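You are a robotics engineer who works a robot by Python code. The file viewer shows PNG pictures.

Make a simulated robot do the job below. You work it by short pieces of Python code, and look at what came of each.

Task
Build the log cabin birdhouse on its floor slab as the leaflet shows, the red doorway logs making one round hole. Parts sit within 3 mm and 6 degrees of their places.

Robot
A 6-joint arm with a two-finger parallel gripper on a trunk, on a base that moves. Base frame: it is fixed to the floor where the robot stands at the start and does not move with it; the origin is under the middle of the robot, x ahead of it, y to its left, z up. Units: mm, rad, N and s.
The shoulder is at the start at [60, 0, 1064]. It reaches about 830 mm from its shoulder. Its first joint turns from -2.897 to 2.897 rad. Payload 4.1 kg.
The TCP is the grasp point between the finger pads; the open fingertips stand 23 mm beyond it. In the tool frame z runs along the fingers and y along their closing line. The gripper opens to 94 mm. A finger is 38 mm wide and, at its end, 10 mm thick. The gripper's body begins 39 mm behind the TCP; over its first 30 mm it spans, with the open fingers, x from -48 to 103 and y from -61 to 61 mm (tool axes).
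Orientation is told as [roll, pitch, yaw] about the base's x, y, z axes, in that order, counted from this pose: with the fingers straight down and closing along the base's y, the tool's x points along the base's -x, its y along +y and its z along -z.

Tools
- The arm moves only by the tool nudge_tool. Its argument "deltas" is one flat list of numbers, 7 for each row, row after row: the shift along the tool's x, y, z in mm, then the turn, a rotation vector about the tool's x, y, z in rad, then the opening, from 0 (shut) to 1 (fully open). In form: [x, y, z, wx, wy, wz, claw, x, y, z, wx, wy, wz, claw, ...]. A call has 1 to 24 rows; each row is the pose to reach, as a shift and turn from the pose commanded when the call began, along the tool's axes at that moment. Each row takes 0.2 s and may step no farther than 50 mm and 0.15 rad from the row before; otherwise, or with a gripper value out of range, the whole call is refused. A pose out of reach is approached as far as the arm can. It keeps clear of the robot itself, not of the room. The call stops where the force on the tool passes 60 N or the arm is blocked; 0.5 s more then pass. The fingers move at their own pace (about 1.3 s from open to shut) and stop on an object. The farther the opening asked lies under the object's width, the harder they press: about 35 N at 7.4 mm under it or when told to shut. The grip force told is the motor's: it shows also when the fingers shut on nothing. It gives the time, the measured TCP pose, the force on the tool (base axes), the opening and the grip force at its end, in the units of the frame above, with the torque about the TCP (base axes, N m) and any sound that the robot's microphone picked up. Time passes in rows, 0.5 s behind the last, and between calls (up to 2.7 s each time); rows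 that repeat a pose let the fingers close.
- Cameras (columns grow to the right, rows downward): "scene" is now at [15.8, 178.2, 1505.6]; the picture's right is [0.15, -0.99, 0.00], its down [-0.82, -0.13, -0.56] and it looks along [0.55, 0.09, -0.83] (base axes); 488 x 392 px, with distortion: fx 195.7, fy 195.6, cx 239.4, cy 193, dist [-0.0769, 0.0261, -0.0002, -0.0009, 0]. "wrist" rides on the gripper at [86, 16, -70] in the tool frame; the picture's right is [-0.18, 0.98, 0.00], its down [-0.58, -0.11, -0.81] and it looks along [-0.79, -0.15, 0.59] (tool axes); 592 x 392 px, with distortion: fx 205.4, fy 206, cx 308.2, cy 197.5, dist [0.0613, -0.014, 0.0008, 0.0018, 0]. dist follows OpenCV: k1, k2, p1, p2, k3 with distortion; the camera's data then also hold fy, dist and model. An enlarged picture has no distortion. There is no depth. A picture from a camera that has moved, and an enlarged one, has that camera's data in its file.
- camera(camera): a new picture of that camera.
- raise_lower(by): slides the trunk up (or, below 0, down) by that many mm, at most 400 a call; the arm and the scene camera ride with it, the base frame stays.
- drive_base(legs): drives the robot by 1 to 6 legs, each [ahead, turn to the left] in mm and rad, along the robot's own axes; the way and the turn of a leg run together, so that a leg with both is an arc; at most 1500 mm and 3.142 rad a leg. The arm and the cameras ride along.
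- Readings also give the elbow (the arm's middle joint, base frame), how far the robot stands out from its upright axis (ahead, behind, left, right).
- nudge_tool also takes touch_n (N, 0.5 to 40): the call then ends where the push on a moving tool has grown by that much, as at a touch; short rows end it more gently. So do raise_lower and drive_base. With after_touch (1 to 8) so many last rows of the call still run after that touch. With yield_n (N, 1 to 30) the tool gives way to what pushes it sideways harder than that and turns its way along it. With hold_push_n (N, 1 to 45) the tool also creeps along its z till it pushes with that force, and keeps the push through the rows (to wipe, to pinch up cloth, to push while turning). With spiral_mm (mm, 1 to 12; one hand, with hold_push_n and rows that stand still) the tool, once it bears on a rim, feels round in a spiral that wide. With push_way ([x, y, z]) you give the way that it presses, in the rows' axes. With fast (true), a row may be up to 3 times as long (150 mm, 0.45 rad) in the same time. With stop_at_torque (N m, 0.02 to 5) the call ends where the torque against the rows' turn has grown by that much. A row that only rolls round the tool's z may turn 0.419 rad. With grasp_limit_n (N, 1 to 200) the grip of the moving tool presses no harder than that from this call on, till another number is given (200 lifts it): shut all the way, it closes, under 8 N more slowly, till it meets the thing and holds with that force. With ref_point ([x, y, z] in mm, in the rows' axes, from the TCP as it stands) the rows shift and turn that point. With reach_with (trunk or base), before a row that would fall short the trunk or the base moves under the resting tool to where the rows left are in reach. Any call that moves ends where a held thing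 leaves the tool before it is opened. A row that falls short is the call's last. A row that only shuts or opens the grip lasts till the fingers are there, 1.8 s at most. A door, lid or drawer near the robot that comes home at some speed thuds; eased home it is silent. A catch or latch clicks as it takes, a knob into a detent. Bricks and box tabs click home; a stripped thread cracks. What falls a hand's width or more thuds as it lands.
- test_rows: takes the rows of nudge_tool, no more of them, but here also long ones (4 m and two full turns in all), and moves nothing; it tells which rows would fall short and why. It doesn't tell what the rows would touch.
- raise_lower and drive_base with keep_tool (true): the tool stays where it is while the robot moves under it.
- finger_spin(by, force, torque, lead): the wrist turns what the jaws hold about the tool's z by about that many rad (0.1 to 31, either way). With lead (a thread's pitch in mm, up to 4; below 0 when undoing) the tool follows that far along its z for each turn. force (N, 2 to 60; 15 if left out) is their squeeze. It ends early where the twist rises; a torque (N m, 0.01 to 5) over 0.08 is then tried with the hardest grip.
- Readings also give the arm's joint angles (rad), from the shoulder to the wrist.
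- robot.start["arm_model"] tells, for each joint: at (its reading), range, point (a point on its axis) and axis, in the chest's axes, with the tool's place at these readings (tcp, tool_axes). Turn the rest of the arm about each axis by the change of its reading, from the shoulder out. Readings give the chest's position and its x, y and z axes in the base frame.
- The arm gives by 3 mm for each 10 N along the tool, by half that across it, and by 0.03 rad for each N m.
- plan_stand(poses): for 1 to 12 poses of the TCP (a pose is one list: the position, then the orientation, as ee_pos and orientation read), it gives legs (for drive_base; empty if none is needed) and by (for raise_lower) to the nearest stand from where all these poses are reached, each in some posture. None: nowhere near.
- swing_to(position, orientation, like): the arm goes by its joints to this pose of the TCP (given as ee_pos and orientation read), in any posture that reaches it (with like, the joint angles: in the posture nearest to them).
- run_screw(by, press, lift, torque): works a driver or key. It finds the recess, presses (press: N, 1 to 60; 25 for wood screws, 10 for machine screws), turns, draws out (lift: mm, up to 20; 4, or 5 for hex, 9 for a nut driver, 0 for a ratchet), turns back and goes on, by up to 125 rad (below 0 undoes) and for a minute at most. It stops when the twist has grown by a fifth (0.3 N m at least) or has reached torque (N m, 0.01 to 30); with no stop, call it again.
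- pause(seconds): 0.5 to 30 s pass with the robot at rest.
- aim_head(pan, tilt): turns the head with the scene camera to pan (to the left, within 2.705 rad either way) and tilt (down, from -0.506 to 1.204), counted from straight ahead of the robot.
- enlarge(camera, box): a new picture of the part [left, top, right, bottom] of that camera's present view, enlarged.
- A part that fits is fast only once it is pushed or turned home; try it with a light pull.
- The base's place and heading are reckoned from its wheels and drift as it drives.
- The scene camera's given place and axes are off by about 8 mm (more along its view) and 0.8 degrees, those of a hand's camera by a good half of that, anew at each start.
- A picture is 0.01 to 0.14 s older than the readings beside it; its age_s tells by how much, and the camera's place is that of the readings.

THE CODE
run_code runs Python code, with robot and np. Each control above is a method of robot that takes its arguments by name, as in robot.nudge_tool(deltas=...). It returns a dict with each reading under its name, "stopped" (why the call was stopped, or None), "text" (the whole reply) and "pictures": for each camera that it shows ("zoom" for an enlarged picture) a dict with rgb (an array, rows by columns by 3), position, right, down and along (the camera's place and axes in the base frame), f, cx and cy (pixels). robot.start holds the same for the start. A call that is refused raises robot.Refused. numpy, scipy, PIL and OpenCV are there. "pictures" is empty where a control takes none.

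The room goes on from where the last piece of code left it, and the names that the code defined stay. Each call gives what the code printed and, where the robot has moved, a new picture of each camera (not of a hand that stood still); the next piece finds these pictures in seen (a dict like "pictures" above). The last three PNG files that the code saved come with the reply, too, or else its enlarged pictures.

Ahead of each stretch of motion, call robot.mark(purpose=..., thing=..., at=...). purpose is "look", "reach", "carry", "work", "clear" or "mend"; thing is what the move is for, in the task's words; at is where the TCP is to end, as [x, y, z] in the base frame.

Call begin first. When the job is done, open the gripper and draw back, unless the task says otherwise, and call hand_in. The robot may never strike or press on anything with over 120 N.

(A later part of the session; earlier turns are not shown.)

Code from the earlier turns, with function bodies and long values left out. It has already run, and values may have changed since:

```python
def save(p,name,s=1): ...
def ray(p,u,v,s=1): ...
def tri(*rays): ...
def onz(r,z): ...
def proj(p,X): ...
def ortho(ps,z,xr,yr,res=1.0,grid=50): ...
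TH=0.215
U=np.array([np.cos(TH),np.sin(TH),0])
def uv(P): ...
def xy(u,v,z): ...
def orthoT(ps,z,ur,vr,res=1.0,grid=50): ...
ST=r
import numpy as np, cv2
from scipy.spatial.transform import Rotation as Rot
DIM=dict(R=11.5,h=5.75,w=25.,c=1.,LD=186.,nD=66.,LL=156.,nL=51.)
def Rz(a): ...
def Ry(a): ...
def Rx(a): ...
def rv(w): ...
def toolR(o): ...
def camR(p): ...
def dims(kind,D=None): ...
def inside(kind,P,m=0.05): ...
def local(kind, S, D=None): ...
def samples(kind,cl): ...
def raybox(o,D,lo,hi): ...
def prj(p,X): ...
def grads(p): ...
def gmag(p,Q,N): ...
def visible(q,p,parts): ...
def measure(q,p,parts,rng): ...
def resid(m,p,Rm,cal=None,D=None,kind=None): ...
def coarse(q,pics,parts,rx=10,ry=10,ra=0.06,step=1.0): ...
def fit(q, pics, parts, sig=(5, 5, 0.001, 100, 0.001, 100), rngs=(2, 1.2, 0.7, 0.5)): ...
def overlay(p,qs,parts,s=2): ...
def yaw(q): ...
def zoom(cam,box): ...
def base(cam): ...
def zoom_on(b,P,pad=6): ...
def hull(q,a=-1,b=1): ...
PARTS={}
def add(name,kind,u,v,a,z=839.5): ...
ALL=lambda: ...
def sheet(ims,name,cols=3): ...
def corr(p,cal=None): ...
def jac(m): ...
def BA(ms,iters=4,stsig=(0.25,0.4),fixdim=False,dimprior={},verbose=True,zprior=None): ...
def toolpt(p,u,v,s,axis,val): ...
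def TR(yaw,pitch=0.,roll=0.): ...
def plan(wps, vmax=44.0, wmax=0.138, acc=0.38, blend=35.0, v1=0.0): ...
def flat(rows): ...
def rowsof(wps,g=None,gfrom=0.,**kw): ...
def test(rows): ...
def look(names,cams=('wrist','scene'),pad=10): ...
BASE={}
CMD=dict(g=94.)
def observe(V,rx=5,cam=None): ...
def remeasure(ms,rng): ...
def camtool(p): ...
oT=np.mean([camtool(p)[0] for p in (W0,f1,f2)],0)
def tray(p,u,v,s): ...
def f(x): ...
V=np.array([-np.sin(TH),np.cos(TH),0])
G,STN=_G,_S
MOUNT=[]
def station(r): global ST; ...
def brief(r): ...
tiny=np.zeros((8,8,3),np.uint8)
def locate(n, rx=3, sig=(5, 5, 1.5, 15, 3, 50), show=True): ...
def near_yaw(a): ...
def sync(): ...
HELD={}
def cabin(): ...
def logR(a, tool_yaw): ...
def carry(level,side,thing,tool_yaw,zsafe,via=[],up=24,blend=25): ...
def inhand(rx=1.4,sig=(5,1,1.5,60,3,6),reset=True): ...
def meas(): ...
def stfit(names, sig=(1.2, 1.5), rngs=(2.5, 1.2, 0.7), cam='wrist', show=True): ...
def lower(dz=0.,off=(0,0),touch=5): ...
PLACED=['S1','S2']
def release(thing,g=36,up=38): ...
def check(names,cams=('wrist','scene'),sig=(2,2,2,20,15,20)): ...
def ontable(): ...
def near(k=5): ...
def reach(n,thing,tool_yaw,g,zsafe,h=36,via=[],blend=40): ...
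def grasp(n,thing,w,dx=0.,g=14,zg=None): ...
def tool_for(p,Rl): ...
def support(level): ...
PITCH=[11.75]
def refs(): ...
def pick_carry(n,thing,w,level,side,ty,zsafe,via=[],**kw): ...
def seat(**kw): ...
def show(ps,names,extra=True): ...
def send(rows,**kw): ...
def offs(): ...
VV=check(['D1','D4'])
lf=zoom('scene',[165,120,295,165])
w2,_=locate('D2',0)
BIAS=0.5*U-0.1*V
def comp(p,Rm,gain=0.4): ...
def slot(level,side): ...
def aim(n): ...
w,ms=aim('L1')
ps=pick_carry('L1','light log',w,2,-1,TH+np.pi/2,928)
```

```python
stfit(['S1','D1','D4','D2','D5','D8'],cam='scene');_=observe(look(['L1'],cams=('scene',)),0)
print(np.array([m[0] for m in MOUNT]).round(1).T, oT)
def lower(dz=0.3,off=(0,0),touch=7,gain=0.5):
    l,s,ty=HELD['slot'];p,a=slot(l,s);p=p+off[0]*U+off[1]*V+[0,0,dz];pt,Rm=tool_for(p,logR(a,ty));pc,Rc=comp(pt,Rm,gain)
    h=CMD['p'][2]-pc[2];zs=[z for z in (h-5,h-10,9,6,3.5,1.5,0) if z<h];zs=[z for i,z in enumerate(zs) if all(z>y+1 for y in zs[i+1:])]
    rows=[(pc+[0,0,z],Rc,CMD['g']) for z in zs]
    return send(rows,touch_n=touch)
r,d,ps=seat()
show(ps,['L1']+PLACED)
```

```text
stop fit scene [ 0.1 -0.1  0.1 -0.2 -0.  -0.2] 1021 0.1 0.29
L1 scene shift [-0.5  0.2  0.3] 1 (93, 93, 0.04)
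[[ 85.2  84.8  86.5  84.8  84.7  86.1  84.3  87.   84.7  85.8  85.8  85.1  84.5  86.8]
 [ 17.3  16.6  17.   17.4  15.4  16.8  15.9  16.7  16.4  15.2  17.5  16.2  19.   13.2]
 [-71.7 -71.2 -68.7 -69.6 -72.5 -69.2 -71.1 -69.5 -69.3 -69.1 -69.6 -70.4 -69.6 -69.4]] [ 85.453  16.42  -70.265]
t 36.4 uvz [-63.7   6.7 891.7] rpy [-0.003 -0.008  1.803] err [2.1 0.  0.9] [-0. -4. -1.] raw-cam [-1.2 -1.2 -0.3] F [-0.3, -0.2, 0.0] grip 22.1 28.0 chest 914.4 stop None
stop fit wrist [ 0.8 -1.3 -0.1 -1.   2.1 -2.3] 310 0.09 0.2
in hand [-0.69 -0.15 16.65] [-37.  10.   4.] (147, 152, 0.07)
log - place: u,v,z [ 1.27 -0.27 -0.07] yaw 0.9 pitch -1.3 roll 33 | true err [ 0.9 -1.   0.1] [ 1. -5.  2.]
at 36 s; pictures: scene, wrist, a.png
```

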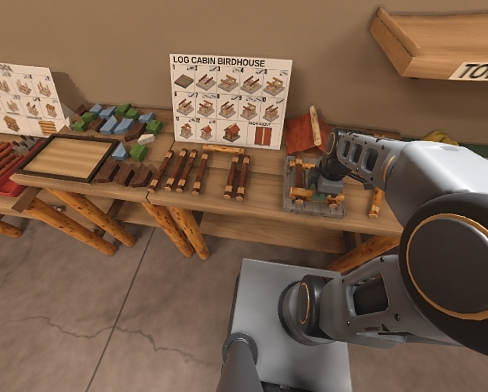

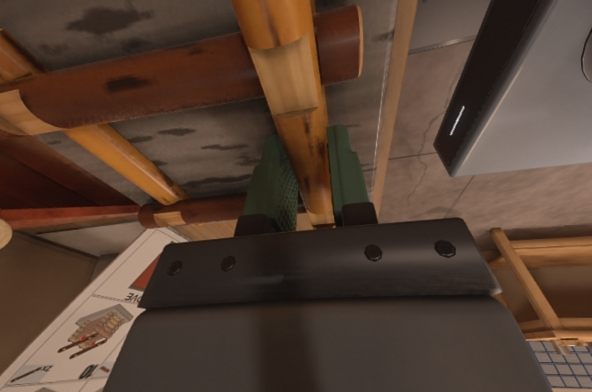

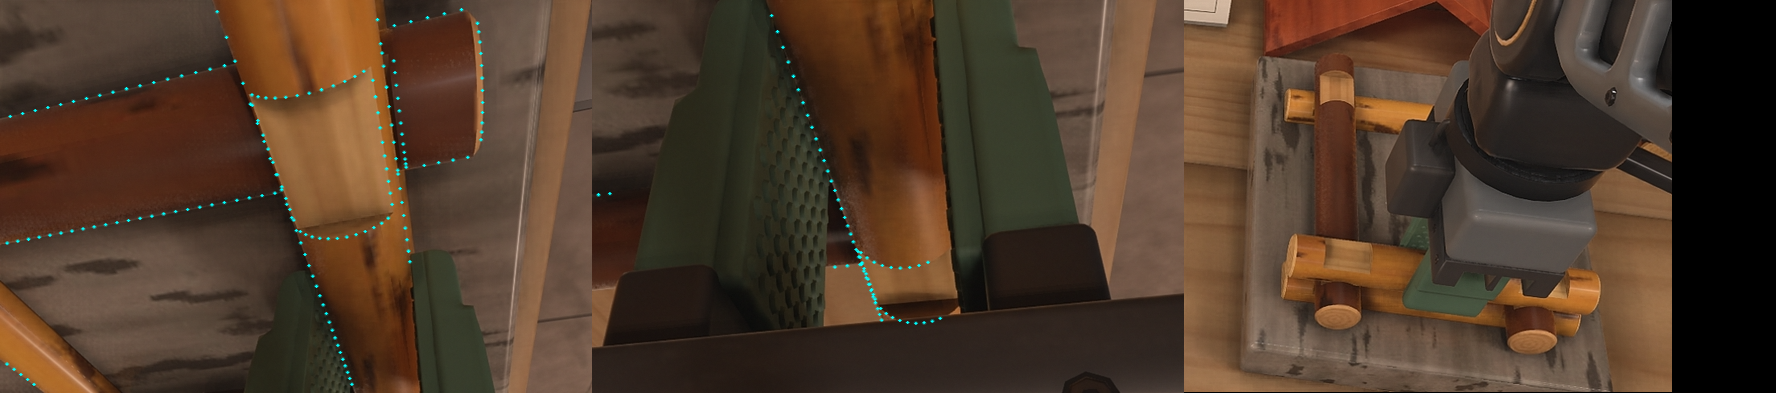

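```python
PITCH[0]=11.7
def comp(p,Rm,gain=0.2):
    mp,mR=meas();e=mp-CMD['p'];ea=Rot.from_matrix(mR@CMD['R'].T).as_rotvec()
    return p-BIAS-min(gain,0.2)*(e-BIAS),rv(-0.15*ea)@Rm
def after(names):
    stfit(['S1','S2']+[n for n in PLACED[2:] if n not in names][-4:]+near(4));stfit(['S1','S2']+[n for n in ontable() if not PARTS[n].get('moved')][:8],cam='scene');return check(names)
r=release('light log',g=32)
VV=after(['D1','D4','L1'])
r=reach('L2','light log',TH+np.pi/2,32,930)
w,ms=aim('L2')
sheet([overlay(m['p'],[w],ALL(),1) for m in ms]+[overlay(VV['L1'][-1],[PARTS['L1']],ALL(),1)],'a.png',3)
```

```text
t 38.2 uvz [-63.2   7.  929.5] rpy [-0.004 -0.006  1.802] err [2.4 0.4 0.7] [-2. -5. -1.] raw-cam [-0.7 -0.7  0.3] F [-0.2, 0.4, 0.9] grip 32.2 0.1 chest 914.4 stop None
stop fit wrist [ 2.  -0.3 -0.2  0.3  0.6  0.3] 115 0.05 0.17
stop fit scene [-0.2  0.4  0.   0.6  0.4 -0. ] 1440 0.11 0.31
D1 (1, 1) off [ 0.5  0.3 -0.3] yaw -1 pitch 1 roll -2 (307, 316, 0.11)
D4 (1, -1) off [ 0.6  0.  -0.2] yaw -6 pitch 2 roll -9 (257, 260, 0.08)
L1 (2, -1) off [1.2 0.4 0.4] yaw 1 pitch -1 roll -18 (353, 370, 0.09)
t 41.0 uvz [118.2 332.2 884.7] rpy [0.001 0.001 1.787] err [ 4.  -2.4  0.9] [-1.  0. -2.] raw-cam [-1.9  0.5 -0.4] F [-0.5, -0.6, 0.8] grip 32.2 0.0 chest 914.4 stop None
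stop fit wrist [ 2.9  0.1  1.5 -1.3 -0.4  0.7] 552 0.1 0.26
L2 seen at [114.7 335.5 831.7] shift [ 0.   0.1 -0. ] dyaw -2 roll 4 (199, 208, 0.08)
at 41 s; pictures: scene, wrist, a.png
```

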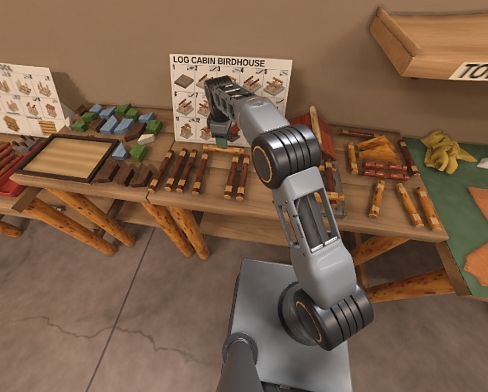

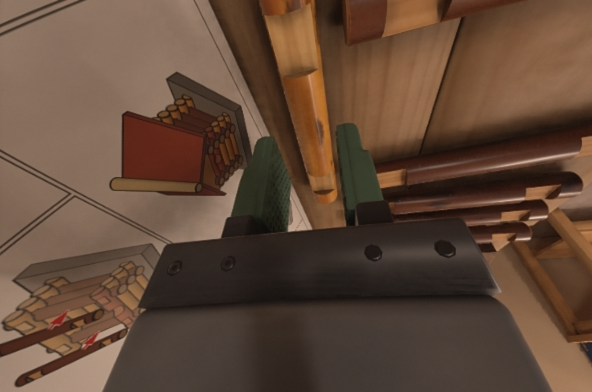

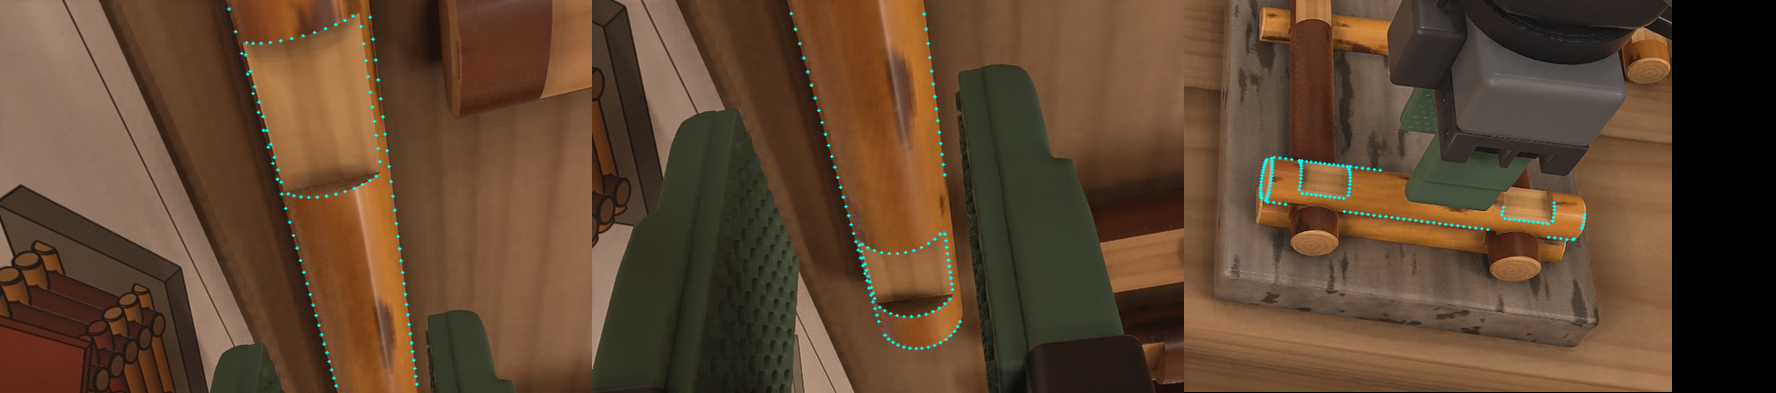

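```python
def bias(Rm):
    a=(np.arctan2(-Rm[1,0],-Rm[0,0])-TH+np.pi)%(2*np.pi)-np.pi;t=np.clip(abs(a)/(np.pi/2),0,1.3)
    b=(1-t)*B0+t*B90;return b[0]*U+b[1]*V
B0=np.array([0.4,-0.1]);B90=np.array([0.5,-1.2])
def comp(p,Rm,gain=0.2):
    mp,mR=meas();e=mp-CMD['p'];ea=Rot.from_matrix(mR@CMD['R'].T).as_rotvec();b=bias(Rm)
    return p-b-min(gain,0.2)*(e-bias(CMD['R'])),rv(-0.15*ea)@Rm
stfit.__defaults__=((2.0,1.5),(3,1.2,.7),'wrist',True)
def carry(level,side,thing,tool_yaw,zsafe,via=[],up=22,blend=25):
    p,a=slot(level,side);Rl=logR(a,tool_yaw);pt,Rm=tool_for(p,Rl);HELD['slot']=(level,side,tool_yaw);pc=pt-bias(Rm)
    s=CMD['p'].copy();s[2]=zsafe;e=pc.copy();e[2]=max(zsafe,pt[2]+up+10)
    rows=rowsof([(s,CMD['R'],blend)]+via+[(e,Rm,blend),(pc+[0,0,up],Rm)])
    robot.mark(purpose='carry',thing=thing,at=[float(x) for x in pt]);r=send(rows);sync();return r
def tool_for(p,Rl):
    H=HELD['R'];x=H[:,0].copy()
    if abs(x[2])<0.015: x[2]*=0.5;x/=np.linalg.norm(x)
    y=np.array([0,1.,0])*np.sign(H[1,1]);y-=x*(x@y);y/=np.linalg.norm(y)
    if y@H[:,1]>np.cos(0.06): H=np.stack([x,y,np.cross(x,y)],1)
    Rm=Rl@H.T;return p-Rm@HELD['p'],Rm
ps=pick_carry('L2','light log',w,2,1,TH+np.pi/2,930,via=[(xy(75,200,932),TR(TH+np.pi/2),40)])
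show(ps,['L2']+PLACED)
```

```text
t 42.9 uvz [115.6 336.1 847.6] rpy [-0.001 -0.     1.786] err [ 1.5 -0.3 -0. ] [ 0. -0. -2.] raw-cam [ 0.  -0.8  1.4] F [-0.4, 0.0, 0.2] grip 22.5 28.0 chest 914.4 stop None
  >> mean force: [-0.2, 0.1, -0.09]
in hand [ 0.92 -0.12 16.94] [-29.   2.   4.] (121, 122, 0.07)
t 45.8 uvz [ 64.3   8.6 912.4] rpy [-0.004 -0.     1.805] err [ 1.4 -2.5 -0.2] [ 0. -4. -1.] raw-cam [-1.   0.6 -1.2] F [0.3, 1.1, -0.2] grip 22.0 34.7 chest 914.4 stop None
stop fit wrist [ 1.4 -0.5  0.9  0.2 -0.   0.2] 351 0.13 0.26
in hand [ 0.96  0.   16.88] [-34.   4.   2.] (143, 151, 0.08)
log - place: u,v,z [-1.05 -1.   20.85] yaw 1.2 pitch -3.6 roll 30 | true err [-0.5 -2.2 -1.2] [-0. -4. -1.]
at 46 s; pictures: scene, wrist, a.png
```

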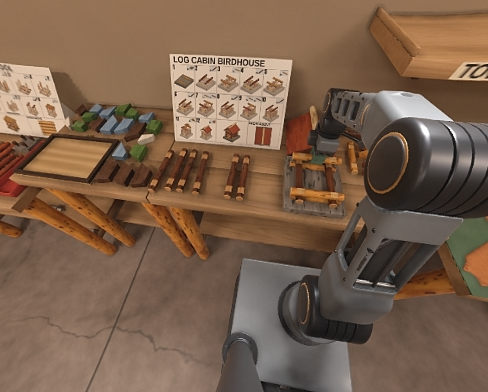

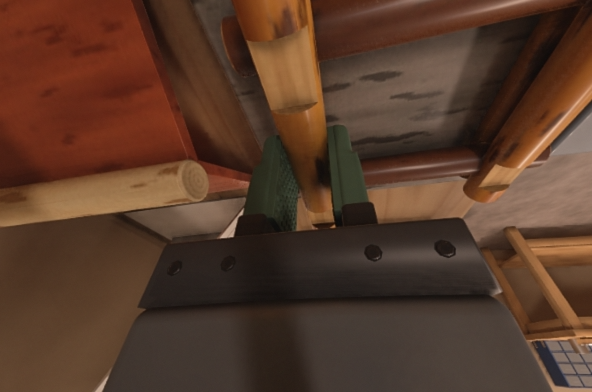

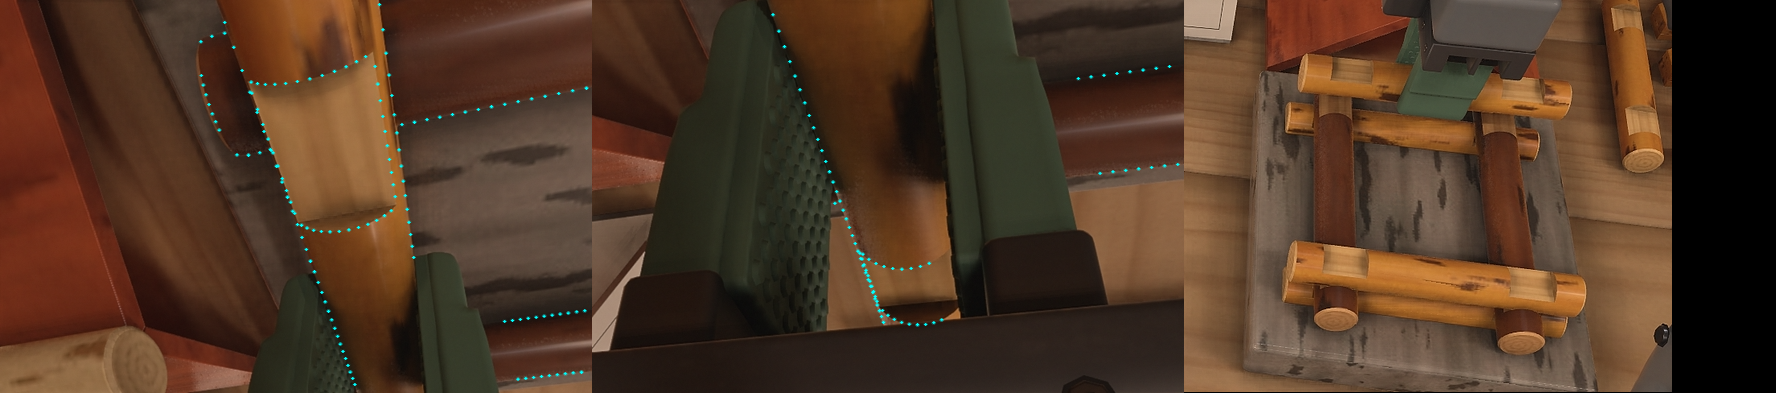

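```python
ROOFV=[zoom('wrist',[0,60,260,232]),zoom('wrist',[150,140,250,206])]
def supoff(level):
    s=[q for q in support(level) if 'slot' in q]
    return 0.6*np.mean([(uv(q['p'])-uv(slot(*q['slot'])[0]))[:2] for q in s],0) if s else np.zeros(2)
def finish(thing,g,**kw):
    l=HELD['slot'][0];n=HELD['n'];o=supoff(l);r,d,ps=seat(off=o,**kw)
    q=PARTS[n]
    if abs(d[2])<1.7 and abs(q['R'][2,0])<0.015 and np.abs(r['contact_force']).max()<12:
        release(thing,g=g);VV=after(PLACED[-4:] if len(PLACED)>5 else PLACED[2:]);return True,VV[n]
    print('NOT RELEASED');return False,ps
ok,ps=finish('light log',32)
if ok:
    r=reach('D2','dark log',TH,30,930);w,ms=aim('D2');w2,_=locate('D3',0);print('gap',(w2['p']-w['p'])@V-23.3)
show(ps[-1:]+[m['p'] for m in ms[:1]],['L2','D2'])
```

```text
t 47.5 uvz [ 64.9  11.2 890.8] rpy [-0.002  0.001  1.803] err [ 0.9 -0.3 -0.3] [-3. -3. -0.] raw-cam [-1.  -0.   1.3] F [-0.4, 0.4, 0.6] grip 22.0 34.7 chest 914.4 stop None
stop fit wrist [ 0.7  0.3 -1.5 -0.7 -0.8  0.8] 377 0.14 0.32
in hand [ 0.89 -0.1  16.99] [-25.   3.   2.] (138, 144, 0.08)
log - place: u,v,z [0.21 0.17 1.31] yaw -1.7 pitch -3.5 roll 23 | true err [ 0.1 -1.4  0.9] [-2. -3. -1.]
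t 49.2 uvz [ 65.1  10.5 930.9] rpy [-0.005 -0.     1.802] err [ 1.2 -1.1  1.8] [-0. -6. -2.] raw-cam [-1.3  0.6 -1. ] F [-0.4, -0.3, 0.5] grip 31.9 0.1 chest 914.4 stop None
stop fit wrist [ 2.2 -0.5 -0.1  0.1  0.4 -0.7] 52 0.08 0.18
stop fit scene [-0.   0.5  0.   0.6  0.1  0.1] 1418 0.11 0.3
D1 (1, 1) off [-0.   0.3  0. ] yaw -2 pitch 0 roll -9 (253, 260, 0.11)
D4 (1, -1) off [ 0.5  0.1 -0.2] yaw -3 pitch 1 roll -13 (195, 202, 0.13)
L1 (2, -1) off [0.4 0.5 0.7] yaw 1 pitch 0 roll 0 (291, 312, 0.1)
L2 (2, 1) off [-0.5 -0.4  0.5] yaw 1 pitch -2 roll 4 (342, 377, 0.13)
t 52.7 uvz [  0.7 239.  883.2] rpy [-0.    -0.001  0.227] err [ 2.4 -0.  -0.6] [ 0. -1. -4.] raw-cam [-0.4  0.4  0.8] F [0.0, -0.1, 0.3] grip 30.2 0.0 chest 914.4 stop None
stop fit wrist [ 0.3  0.3 -1.2 -0.5  0.  -0.8] 514 0.12 0.33
D2 seen at [ -1.8 239.7 832.2] shift [-0.2  0.1  0.4] dyaw -1 roll -3 (200, 208, 0.1)
D3 seen at [ -2.1 279.5 831.8] shift [ 0.  -0.1  0.1] dyaw -1 roll -2 (83, 83, 0.04)
gap 16.507814799909045
at 53 s; pictures: scene, wrist, a.png
```

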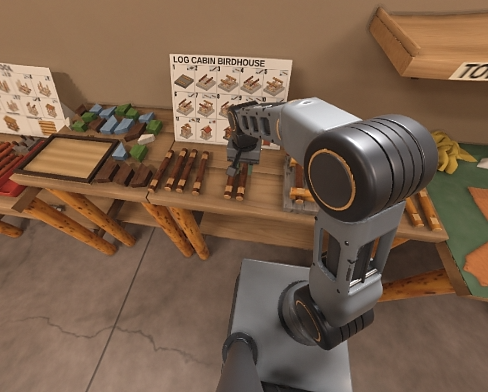

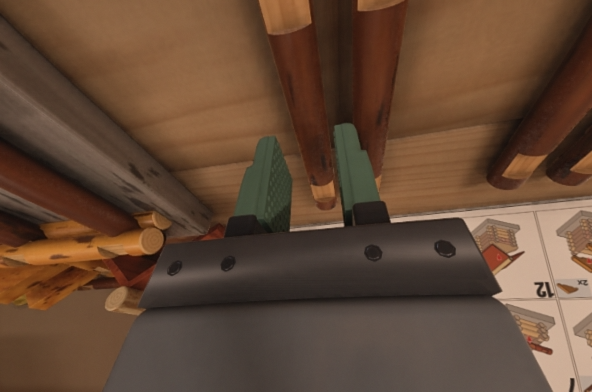

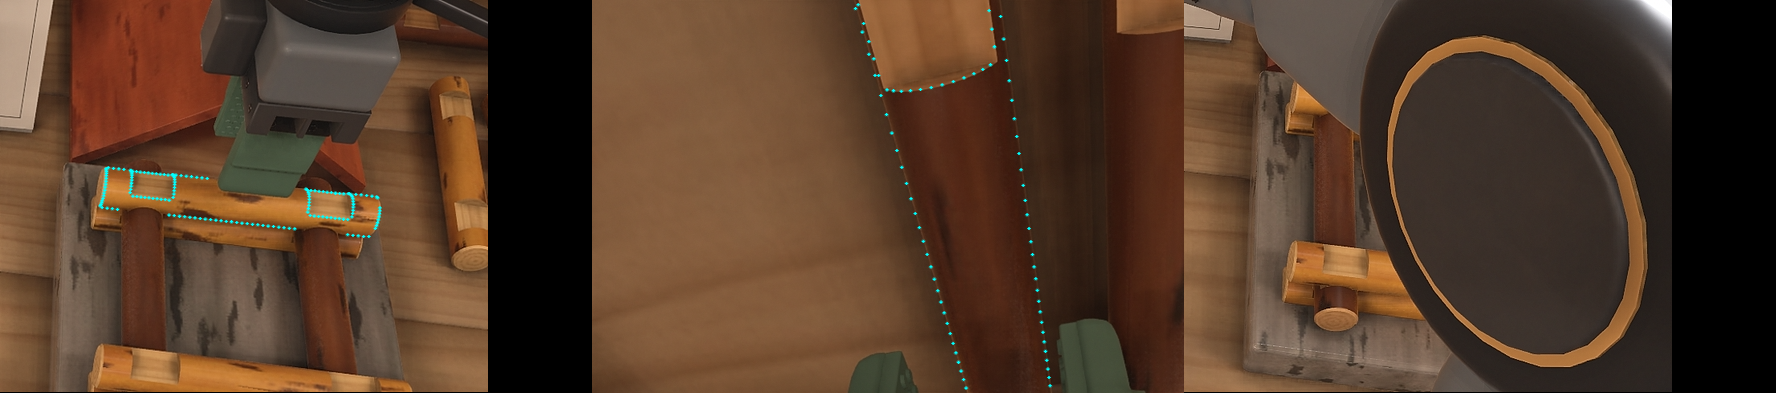

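```python
PITCH[0]=12.0
def ztop(): return max(PARTS[n]['p'][2] for n in PLACED)+11.7
def zsafe(level=None): return (ztop() if level is None else max(ztop(),850+12*level))+44
def do(n,thing,w,level,side,ty,g,via=[],**kw):
    ps=pick_carry(n,thing,w,level,side,ty,zsafe(level),via,**kw);sync()
    d=uv(PARTS[n]['p'])-uv(slot(level,side)[0])
    if np.abs(d[:2]).max()>3.5: print('HOVER OFF');return False,ps
    return finish(thing,g)
ok,ps=do('D2','dark log',w,3,1,TH,36)
if ok: r=reach('D3','dark log',TH,36,zsafe()-5);w,ms=aim('D3')
show(ps[-1:]+[m['p'] for m in ms[:1]],['D2','D3'],False)
```

```text
t 54.7 uvz [ -0.1 237.6 848.2] rpy [ 0.001 -0.001  0.229] err [ 2.8 -1.6  0.1] [ 1. -1. -1.] raw-cam [-0.8 -0.   0.4] F [0.9, -0.1, -0.5] grip 21.8 28.3 chest 914.4 stop None
  >> mean force: [0.25, 0.06, 0.03]
in hand [ 0.09 -0.31 16.46] [21.  0. -0.] (92, 93, 0.05)
t 56.6 uvz [ -2.5 120.9 934.7] rpy [ 0.008 -0.004  0.227] err [0. 0. 0.] [0. 0. 0.] raw-cam [-0.5  0.1 -0.7] F [0.4, -1.0, 0.1] grip 14.0 0.1 chest 914.0 stop stopped in row 8: the held thing left the tool; the commanded pose is now the measured one
  >> 
Traceback (most recent call last):
  File "code35", line 10, in <module>
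    ok,ps=do('D2','dark log',w,3,1,TH,36)
          ~~^^^^^^^^^^^^^^^^^^^^^^^^^^^^^
  File "code35", line 6, in do
    ps=pick_carry(n,thing,w,level,side,ty,zsafe(level),via,**kw);sync()
  File "code26", line 28, in pick_carry
    r=carry(level,side,thing,ty,zsafe,via);assert not r['stopped']
                                                  ^^^^^^^^^^^^^^^^
AssertionError
at 57 s; pictures: scene, wrist, 497_zoom.png, 498_zoom.png
```

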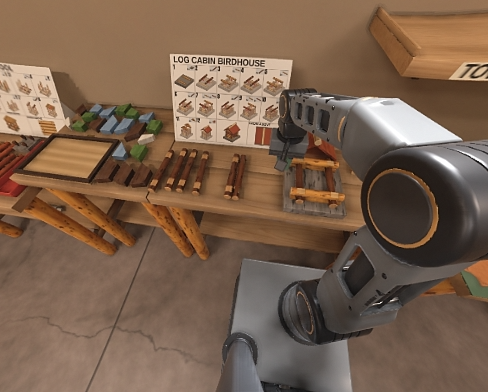

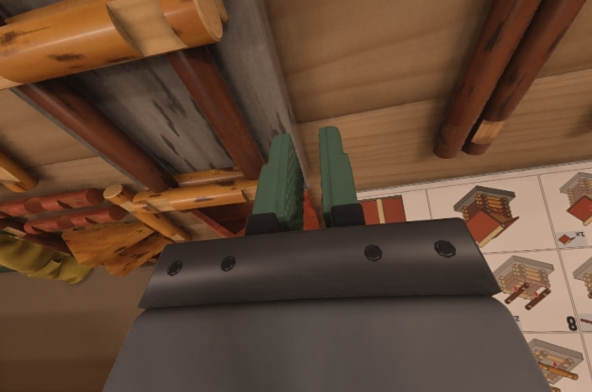

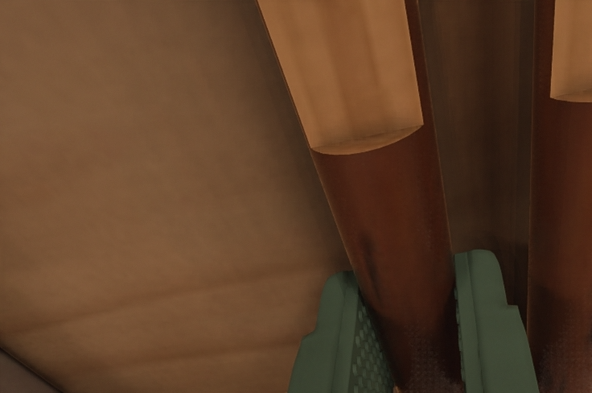

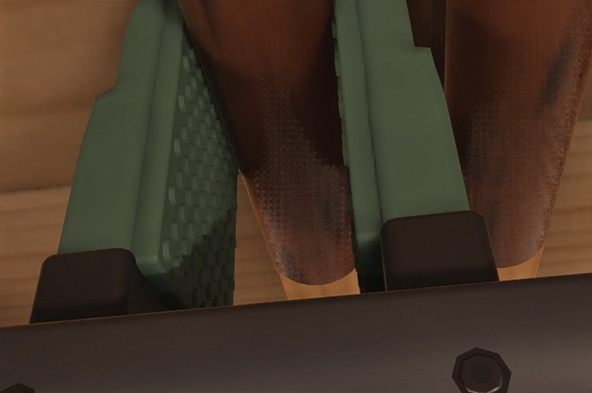

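```python
HELD['n']=None
print(r['text'][:50], ST['text'])
stfit(['S1','D1','D4','L1','L2']);stfit(['S1','D5','D6','D7','D8','L1'],cam='scene')
e1=zoom('scene',[205,145,265,205]);save(e1,'a.png',2.5)
e2=zoom('wrist',[400,0,592,170]);save(e2,'b.png',2)
```

```text
time_s: 52.7
ee_pos: [524.3, 339.1, 884.0]
orienta time_s: 56.6
ee_pos: [546.2, 222.7, 934.0]
orientation: [0.006, -0.006, 0.231]
contact_force: [0.4, -1.0, 0.1]
ft_torque: [0.05, 0.02, 0.0]
grip_width: 14.0
grip_force: 0.1
joint angles: [-0.298, 0.086, 0.0, 1.925, 0.005, 1.124, 0.293]
elbow: [268.6, 60.4, 1220.5]
joints allow a turn about the tool's z of: [2.618, -3.316]
trunk travel left (down, up): [-344.0, 246.0]
robot x, y, heading: [155.7, 18.4, 0.228]
stands out: [475.0, 260.0, 287.0, 268.0]
chest position: [157.3, 16.4, 914.0]
chest axes: [[0.9744, 0.2246, 0.0002], [-0.2246, 0.9744, 0.001], [0.0, -0.0011, 1.0]]
head pan, tilt: [0.154, 0.979]
stopped in row 8: the held thing left the tool; the commanded pose is now the measured one
stop fit wrist [ 0.8 -1.4  0.4 -1.3  1.4 -1.5] 559 0.09 0.22
stop fit scene [-1.1  0.1  0.7  0.   0.2 -0.5] 1024 0.11 0.27
at 57 s; pictures: a.png, b.png
```

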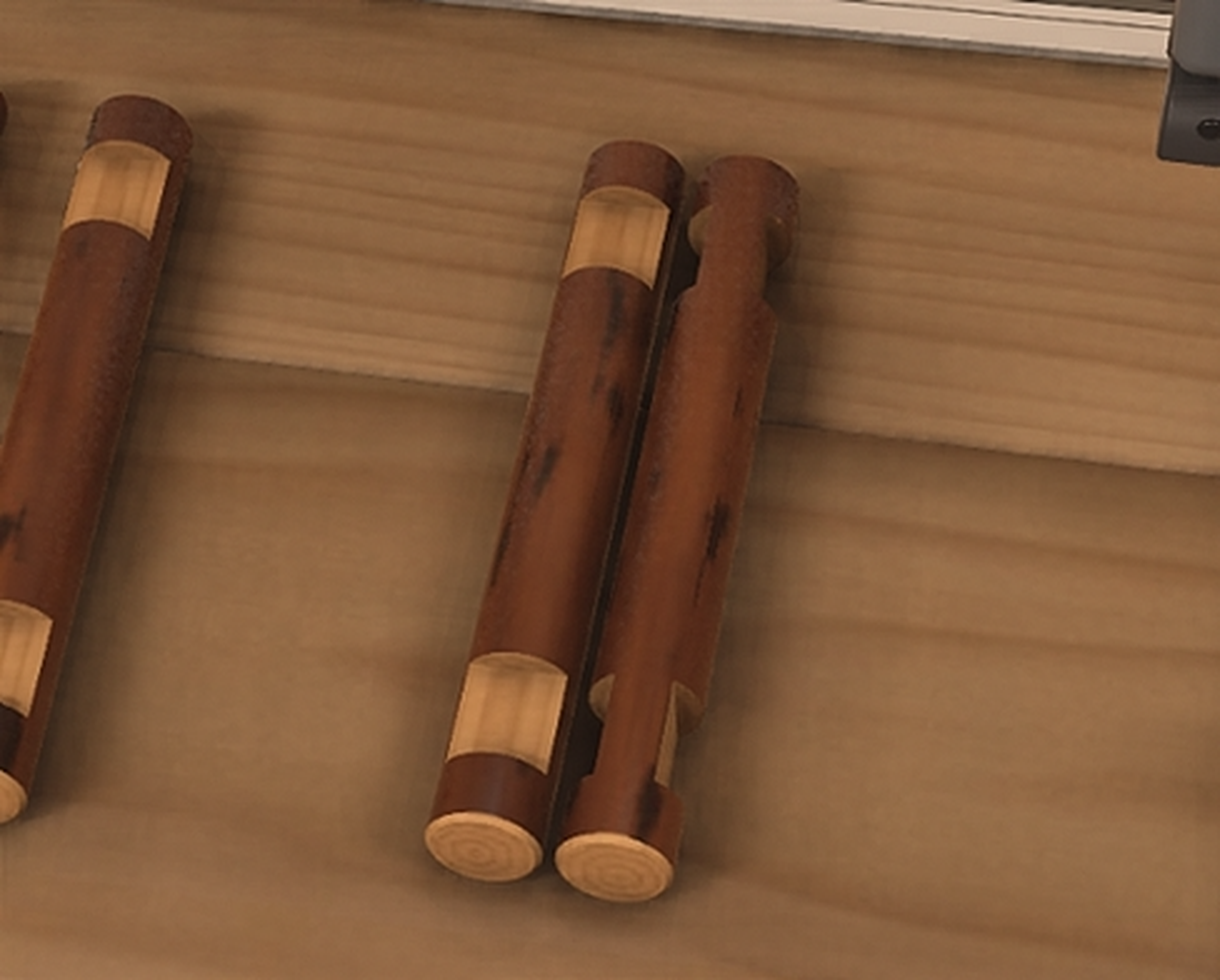

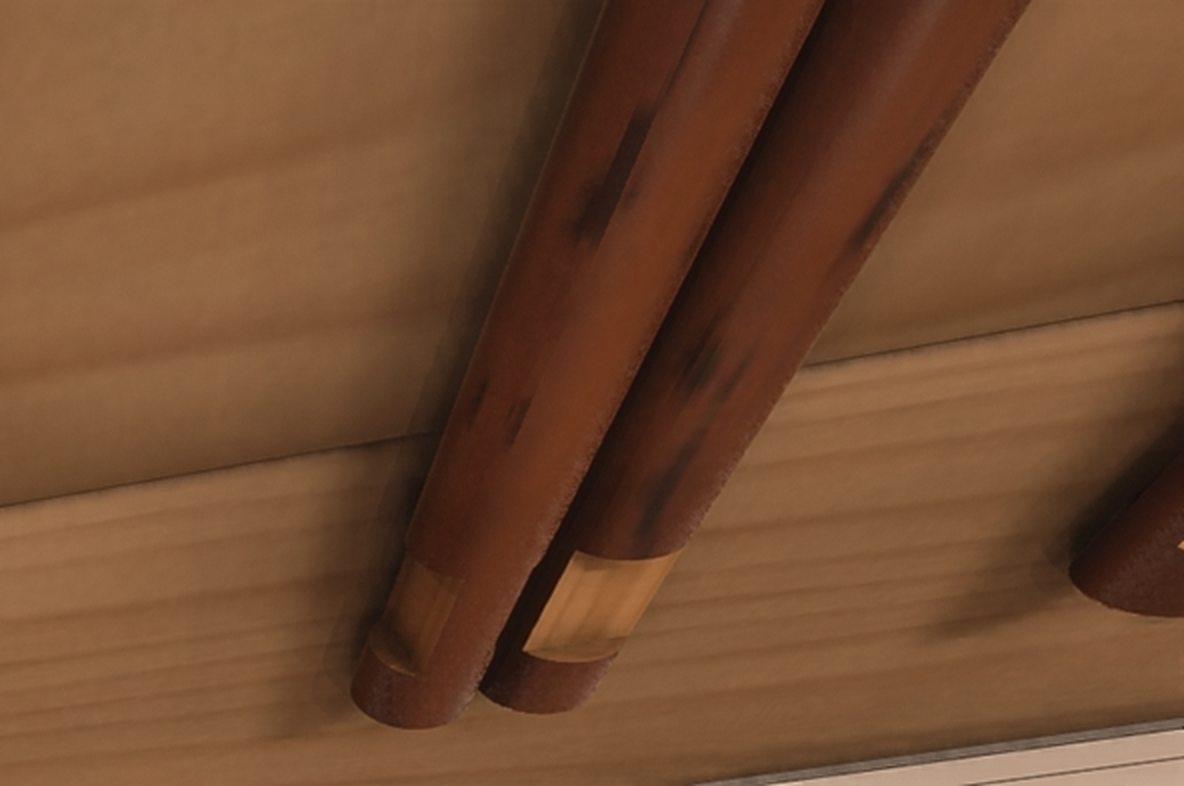

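```python
def samples(kind,cl,_s=samples):
    return _s(kind,cl)
q=PARTS['D2'];q['moved']=True
print(uv(onz(ray(corr(e1),614,866,2.5),831.8)),uv(onz(ray(corr(e1),483,846,2.5),831.8)))
q['p']=xy(-2,254,831.8);q['R']=Rz(TH+0.02)@Rx(-np.pi/2)
VV=look(['D2','D3'],cams=('scene','wrist'))
for n in('D3','D2'):
    q=PARTS[n];coarse(q,VV[n],ALL(),4,4,0.024,0.7);fit(q,VV[n],ALL(),sig=(5,5,1,200,2,50),rngs=(2,1.5,1,.7,.5))
    print(n,uv(q['p']).round(2),round(yaw(q)-TH,4),'roll deg',np.degrees(np.arctan2(q['R'][2,1],q['R'][2,2])).round(1),q['fit'])
check(['D1','D4','L1','L2'])
save(overlay(e1,[PARTS['D2'],PARTS['D3']],ALL(),2),'a.png')
```

```text
[-94.166 251.867 831.8  ] [-93.951 278.108 831.8  ]
D3 [ -2.13 279.35 831.72] 0.0153 roll deg -0.9 (352, 355, 0.09)
D2 [ -2.63 253.32 832.04] 0.0142 roll deg -91.1 (319, 337, 0.14)
D1 (1, 1) off [-0.2  0.4  0.4] yaw -2 pitch 1 roll -4 (170, 171, 0.08)
D4 (1, -1) off [ 0.1  0.2 -0.1] yaw -4 pitch 0 roll -8 (131, 146, 0.06)
L1 (2, -1) off [0.4 0.5 0.1] yaw 0 pitch 1 roll 3 (331, 349, 0.08)
L2 (2, 1) off [-1.9  1.1  1.2] yaw 11 pitch 8 roll 7 (148, 149, 0.03)
at 57 s; pictures: a.png
```

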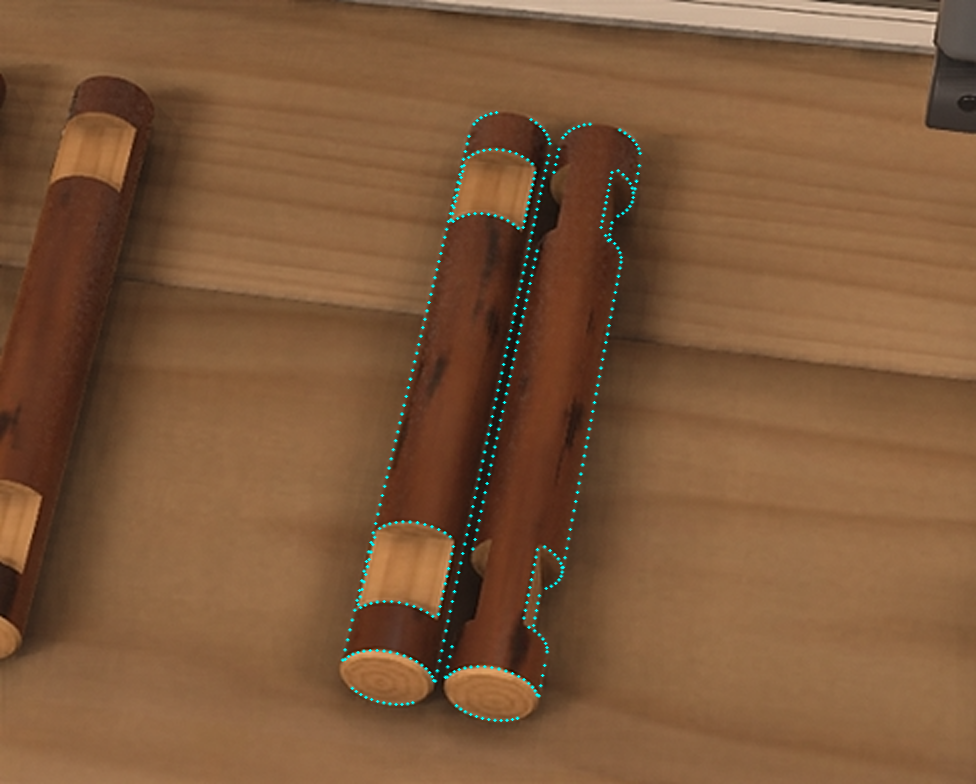

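```python
def reset(n,off=(0,0,0),dyaw=0):
    q=PARTS[n];p,a=slot(*q['slot']);q['p']=p+off[0]*U+off[1]*V+[0,0,off[2]];k=np.round((yaw(q)-a)/np.pi);q['R']=Rz(a+k*np.pi+dyaw)@(np.eye(3) if q['R'][2,2]>0 else Rx(np.pi))
reset('L2',(-0.2,-0.2,0.3))
q=PARTS['D2'];a_=yaw(q);ax=q['R'][:,0];lat=np.cross([0,0,1.],ax)
Rr=rv(ax*0.07)@TR(a_+np.pi/2)
tip=q['p']*[1,1,0]+lat*2+[0,0,843.8];pr=tip-23*Rr[:,2]
robot.mark(purpose='mend',thing='dropped dark log',at=[float(x) for x in pr])
pc=pr-bias(Rr)
r=send(rowsof([(pc+[0,0,45],Rr,25),(pc+[0,0,6],Rr)],g=36))
stfit(['D1','L1','L2','D3','D5','D6','D2']);mp,mR=meas();print('tip',uv(mp+23*mR[:,2]),'want',uv(tip))
b=base('scene');save(zoom_on(b,np.r_[hull(PARTS['D2']),hull(PARTS['D3'])],4),'a.png',2)
```

```text
t 60.0 uvz [ -2.3 254.9 871.3] rpy [ 0.003 -0.07   1.802] err [ 0.8  0.1 -1.4] [-1.  3.  2.] raw-cam [-1.1  1.6  0.2] F [0.9, -0.4, -0.5] grip 36.0 0.1 chest 914.3 stop None
stop fit wrist [ 1.8  0.6  0.7 -1.1  0.2  0.7] 308 0.14 0.26
tip [ -4.013 257.789 848.59 ] want [ -2.657 255.315 843.8  ]
at 60 s; pictures: scene, wrist, a.png
```

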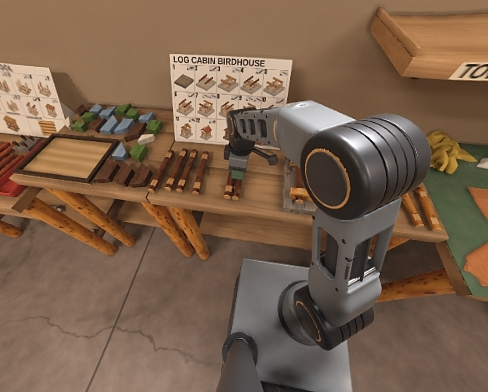

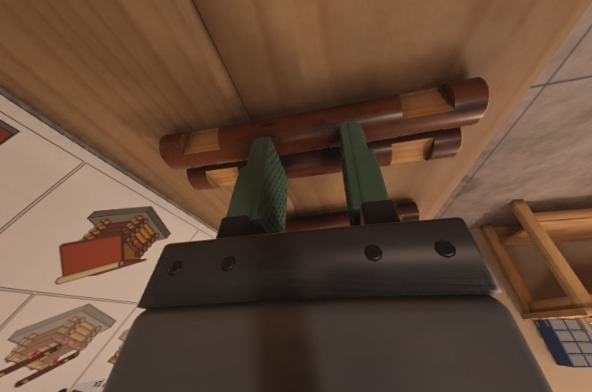

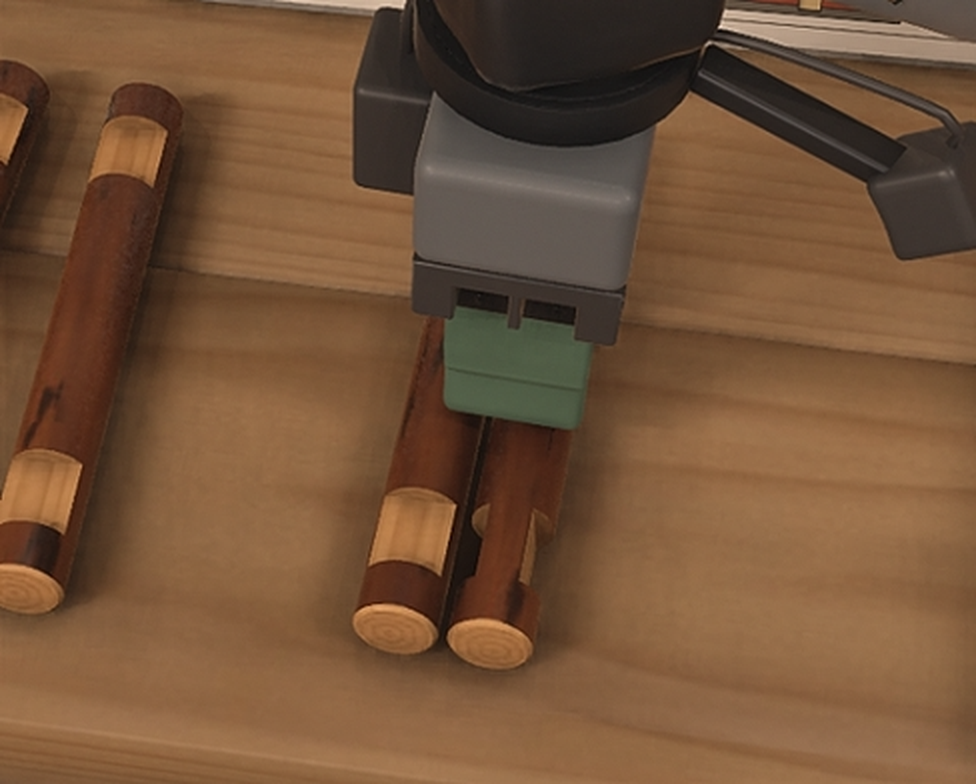

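```python
def errlog():
    mp,mR=meas();e=uv(mp)-uv(CMD['p']);print('true err',e.round(1),(1000*Rot.from_matrix(mR@CMD['R'].T).as_rotvec()).round(0));return e
errlog()
p0=CMD['p']-1.5*lat
r=send([(p0+[0,0,-z],CMD['R'],36) for z in(2,3.5,4.7,5.7,6.7,7.7,8.7,9.7)],touch_n=2.5)
stfit(['D1','L1','L2','D3','D5','D6']);errlog();mp,mR=meas();print('tip',uv(mp+23*mR[:,2]))
save(tiny,'t.png')
```

```text
true err [-0.8  1.2 -1.2] [0. 4. 2.]
t 61.8 uvz [ -1.8 253.5 866.4] rpy [ 0.    -0.069  1.8  ] err [1.3 0.4 0. ] [-1. -0.  0.] raw-cam [-1.5  0.9 -0.1] F [0.0, -0.8, 1.0] grip 36.0 0.1 chest 914.2 stop stopped in row 7: the force on the tool changed by as much as was asked; the commanded pose now lies on the row's line, as far along as the tool got
  >> 
stop fit wrist [ 2.  -0.2  0.4 -0.7  0.   1. ] 132 0.09 0.57
true err [-0.6  0.7 -0.3] [-0.  1. -0.]
tip [ -3.781 255.734 843.153]
at 62 s; pictures: scene, wrist, t.png
```

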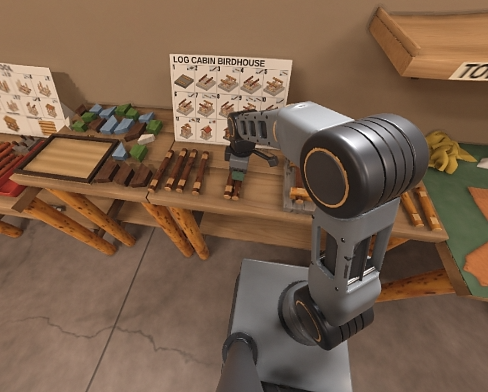

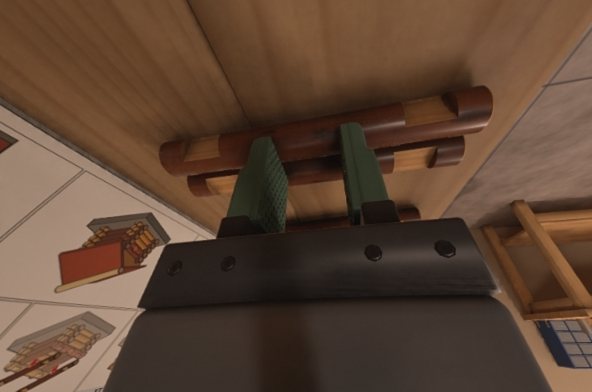

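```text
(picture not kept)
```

```python
p0=CMD['p'].copy();ss=[0,2,5,9,14,19,24,29,33,35.5,36.8]
r=send([(p0-lat*s+[0,0,-0.7-1.3*s/37],CMD['R'],36) for s in ss],hold_push_n=4)
stfit(['D1','L1','L2','D5','D6']);errlog()
stfit(['S1','D5','D6','D7','D8','L1'],cam='scene')
q=PARTS['D2'];q['p']=q['p']-lat*18.5;q['R']=Rz(yaw(q))
VV=look(['D2','D3'],cams=('scene','wrist'))
for n in('D3','D2'):
    q=PARTS[n];coarse(q,VV[n],ALL(),4,6,0.024,0.7);fit(q,VV[n],ALL(),sig=(5,5,1,200,2,50),rngs=(2,1.5,1,.7,.5))
    print(n,uv(q['p']).round(2),round(yaw(q)-TH,4),'roll deg',np.degrees(np.arctan2(q['R'][2,1],q['R'][2,2])).round(1),q['fit'])
save(overlay(VV['D2'][0],[PARTS['D2'],PARTS['D3']],ALL(),2),'a.png')
```

```text
t 64.4 uvz [  0.2 217.7 864.2] rpy [ 0.    -0.072  1.801] err [ 2.5  1.6 -0.2] [2. 1. 1.] raw-cam [-2.8  0.6 -0.4] F [-0.4, -1.0, 1.0] grip 35.9 0.0 chest 914.2 stop None
nothing seen
true err [ 2.8  1.1 -0.2] [2. 1. 1.]
stop fit scene [-0.1  0.3 -0.   0.3  0.4 -0.2] 935 0.1 0.27
D3 [ -1.49 279.54 830.97] 0.0139 roll deg -0.6 (250, 275, 0.1)
D2 [ -1.9  234.51 831.3 ] 0.0124 roll deg -1.7 (228, 268, 0.1)
at 64 s; pictures: scene, wrist, a.png
```

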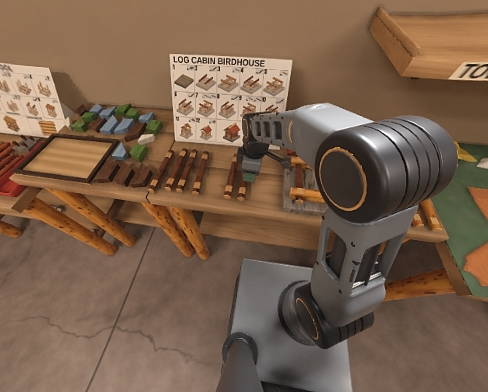

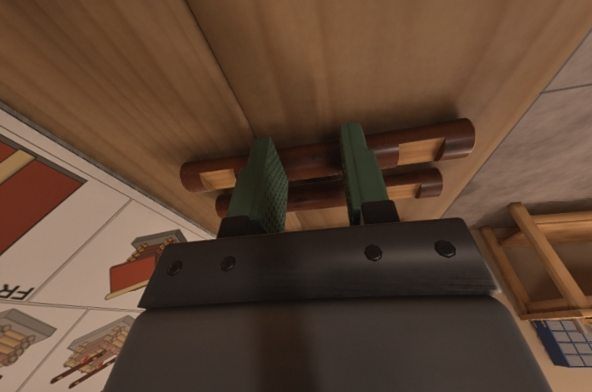

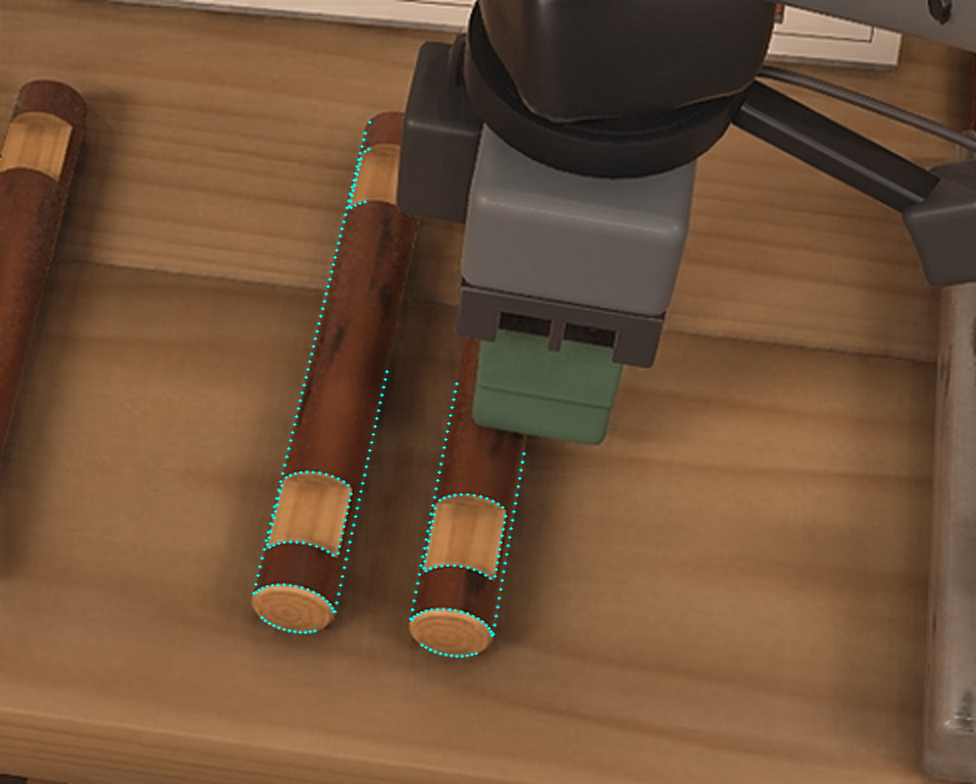

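```python
ZG=13.6
q=PARTS['D2'];q['p'][2]=G['zt']+DIM['R'];q['R']=Rz(yaw(q));PARTS['D3']['p']=xy(-2.1,279.4,G['zt']+DIM['R']);PARTS['D3']['R']=Rz(TH+0.0145)
Rg=TR(yaw(q));hov=q['p']+[0,0,ZG+38]
robot.mark(purpose='mend',thing='dropped dark log',at=[float(x) for x in q['p']+[0,0,ZG]])
r=send(rowsof([(CMD['p']+[0,0,22],CMD['R'],10),(hov,Rg)],g=34))
w,ms=aim('D2');errlog();show([m['p'] for m in ms],['D2'],False)
```

```text
t 67.7 uvz [ -1.6 235.8 883.4] rpy [-0.005 -0.001  0.226] err [ 0.   1.3 -0. ] [-5. -2. -2.] raw-cam [ 0.2 -0.7  1.2] F [0.8, -0.5, 0.6] grip 34.6 0.1 chest 914.3 stop None
stop fit wrist [-0.1 -0.7  0.  -0.3  1.7  0.5] 302 0.13 0.3
D2 seen at [ -2.5 234.4 831.8] shift [-0.6 -0.1  0. ] dyaw 4 roll -8 (199, 208, 0.07)
true err [-0.   1.4 -0.5] [-3. -2. -1.]
at 68 s; pictures: scene, wrist, a.png
```

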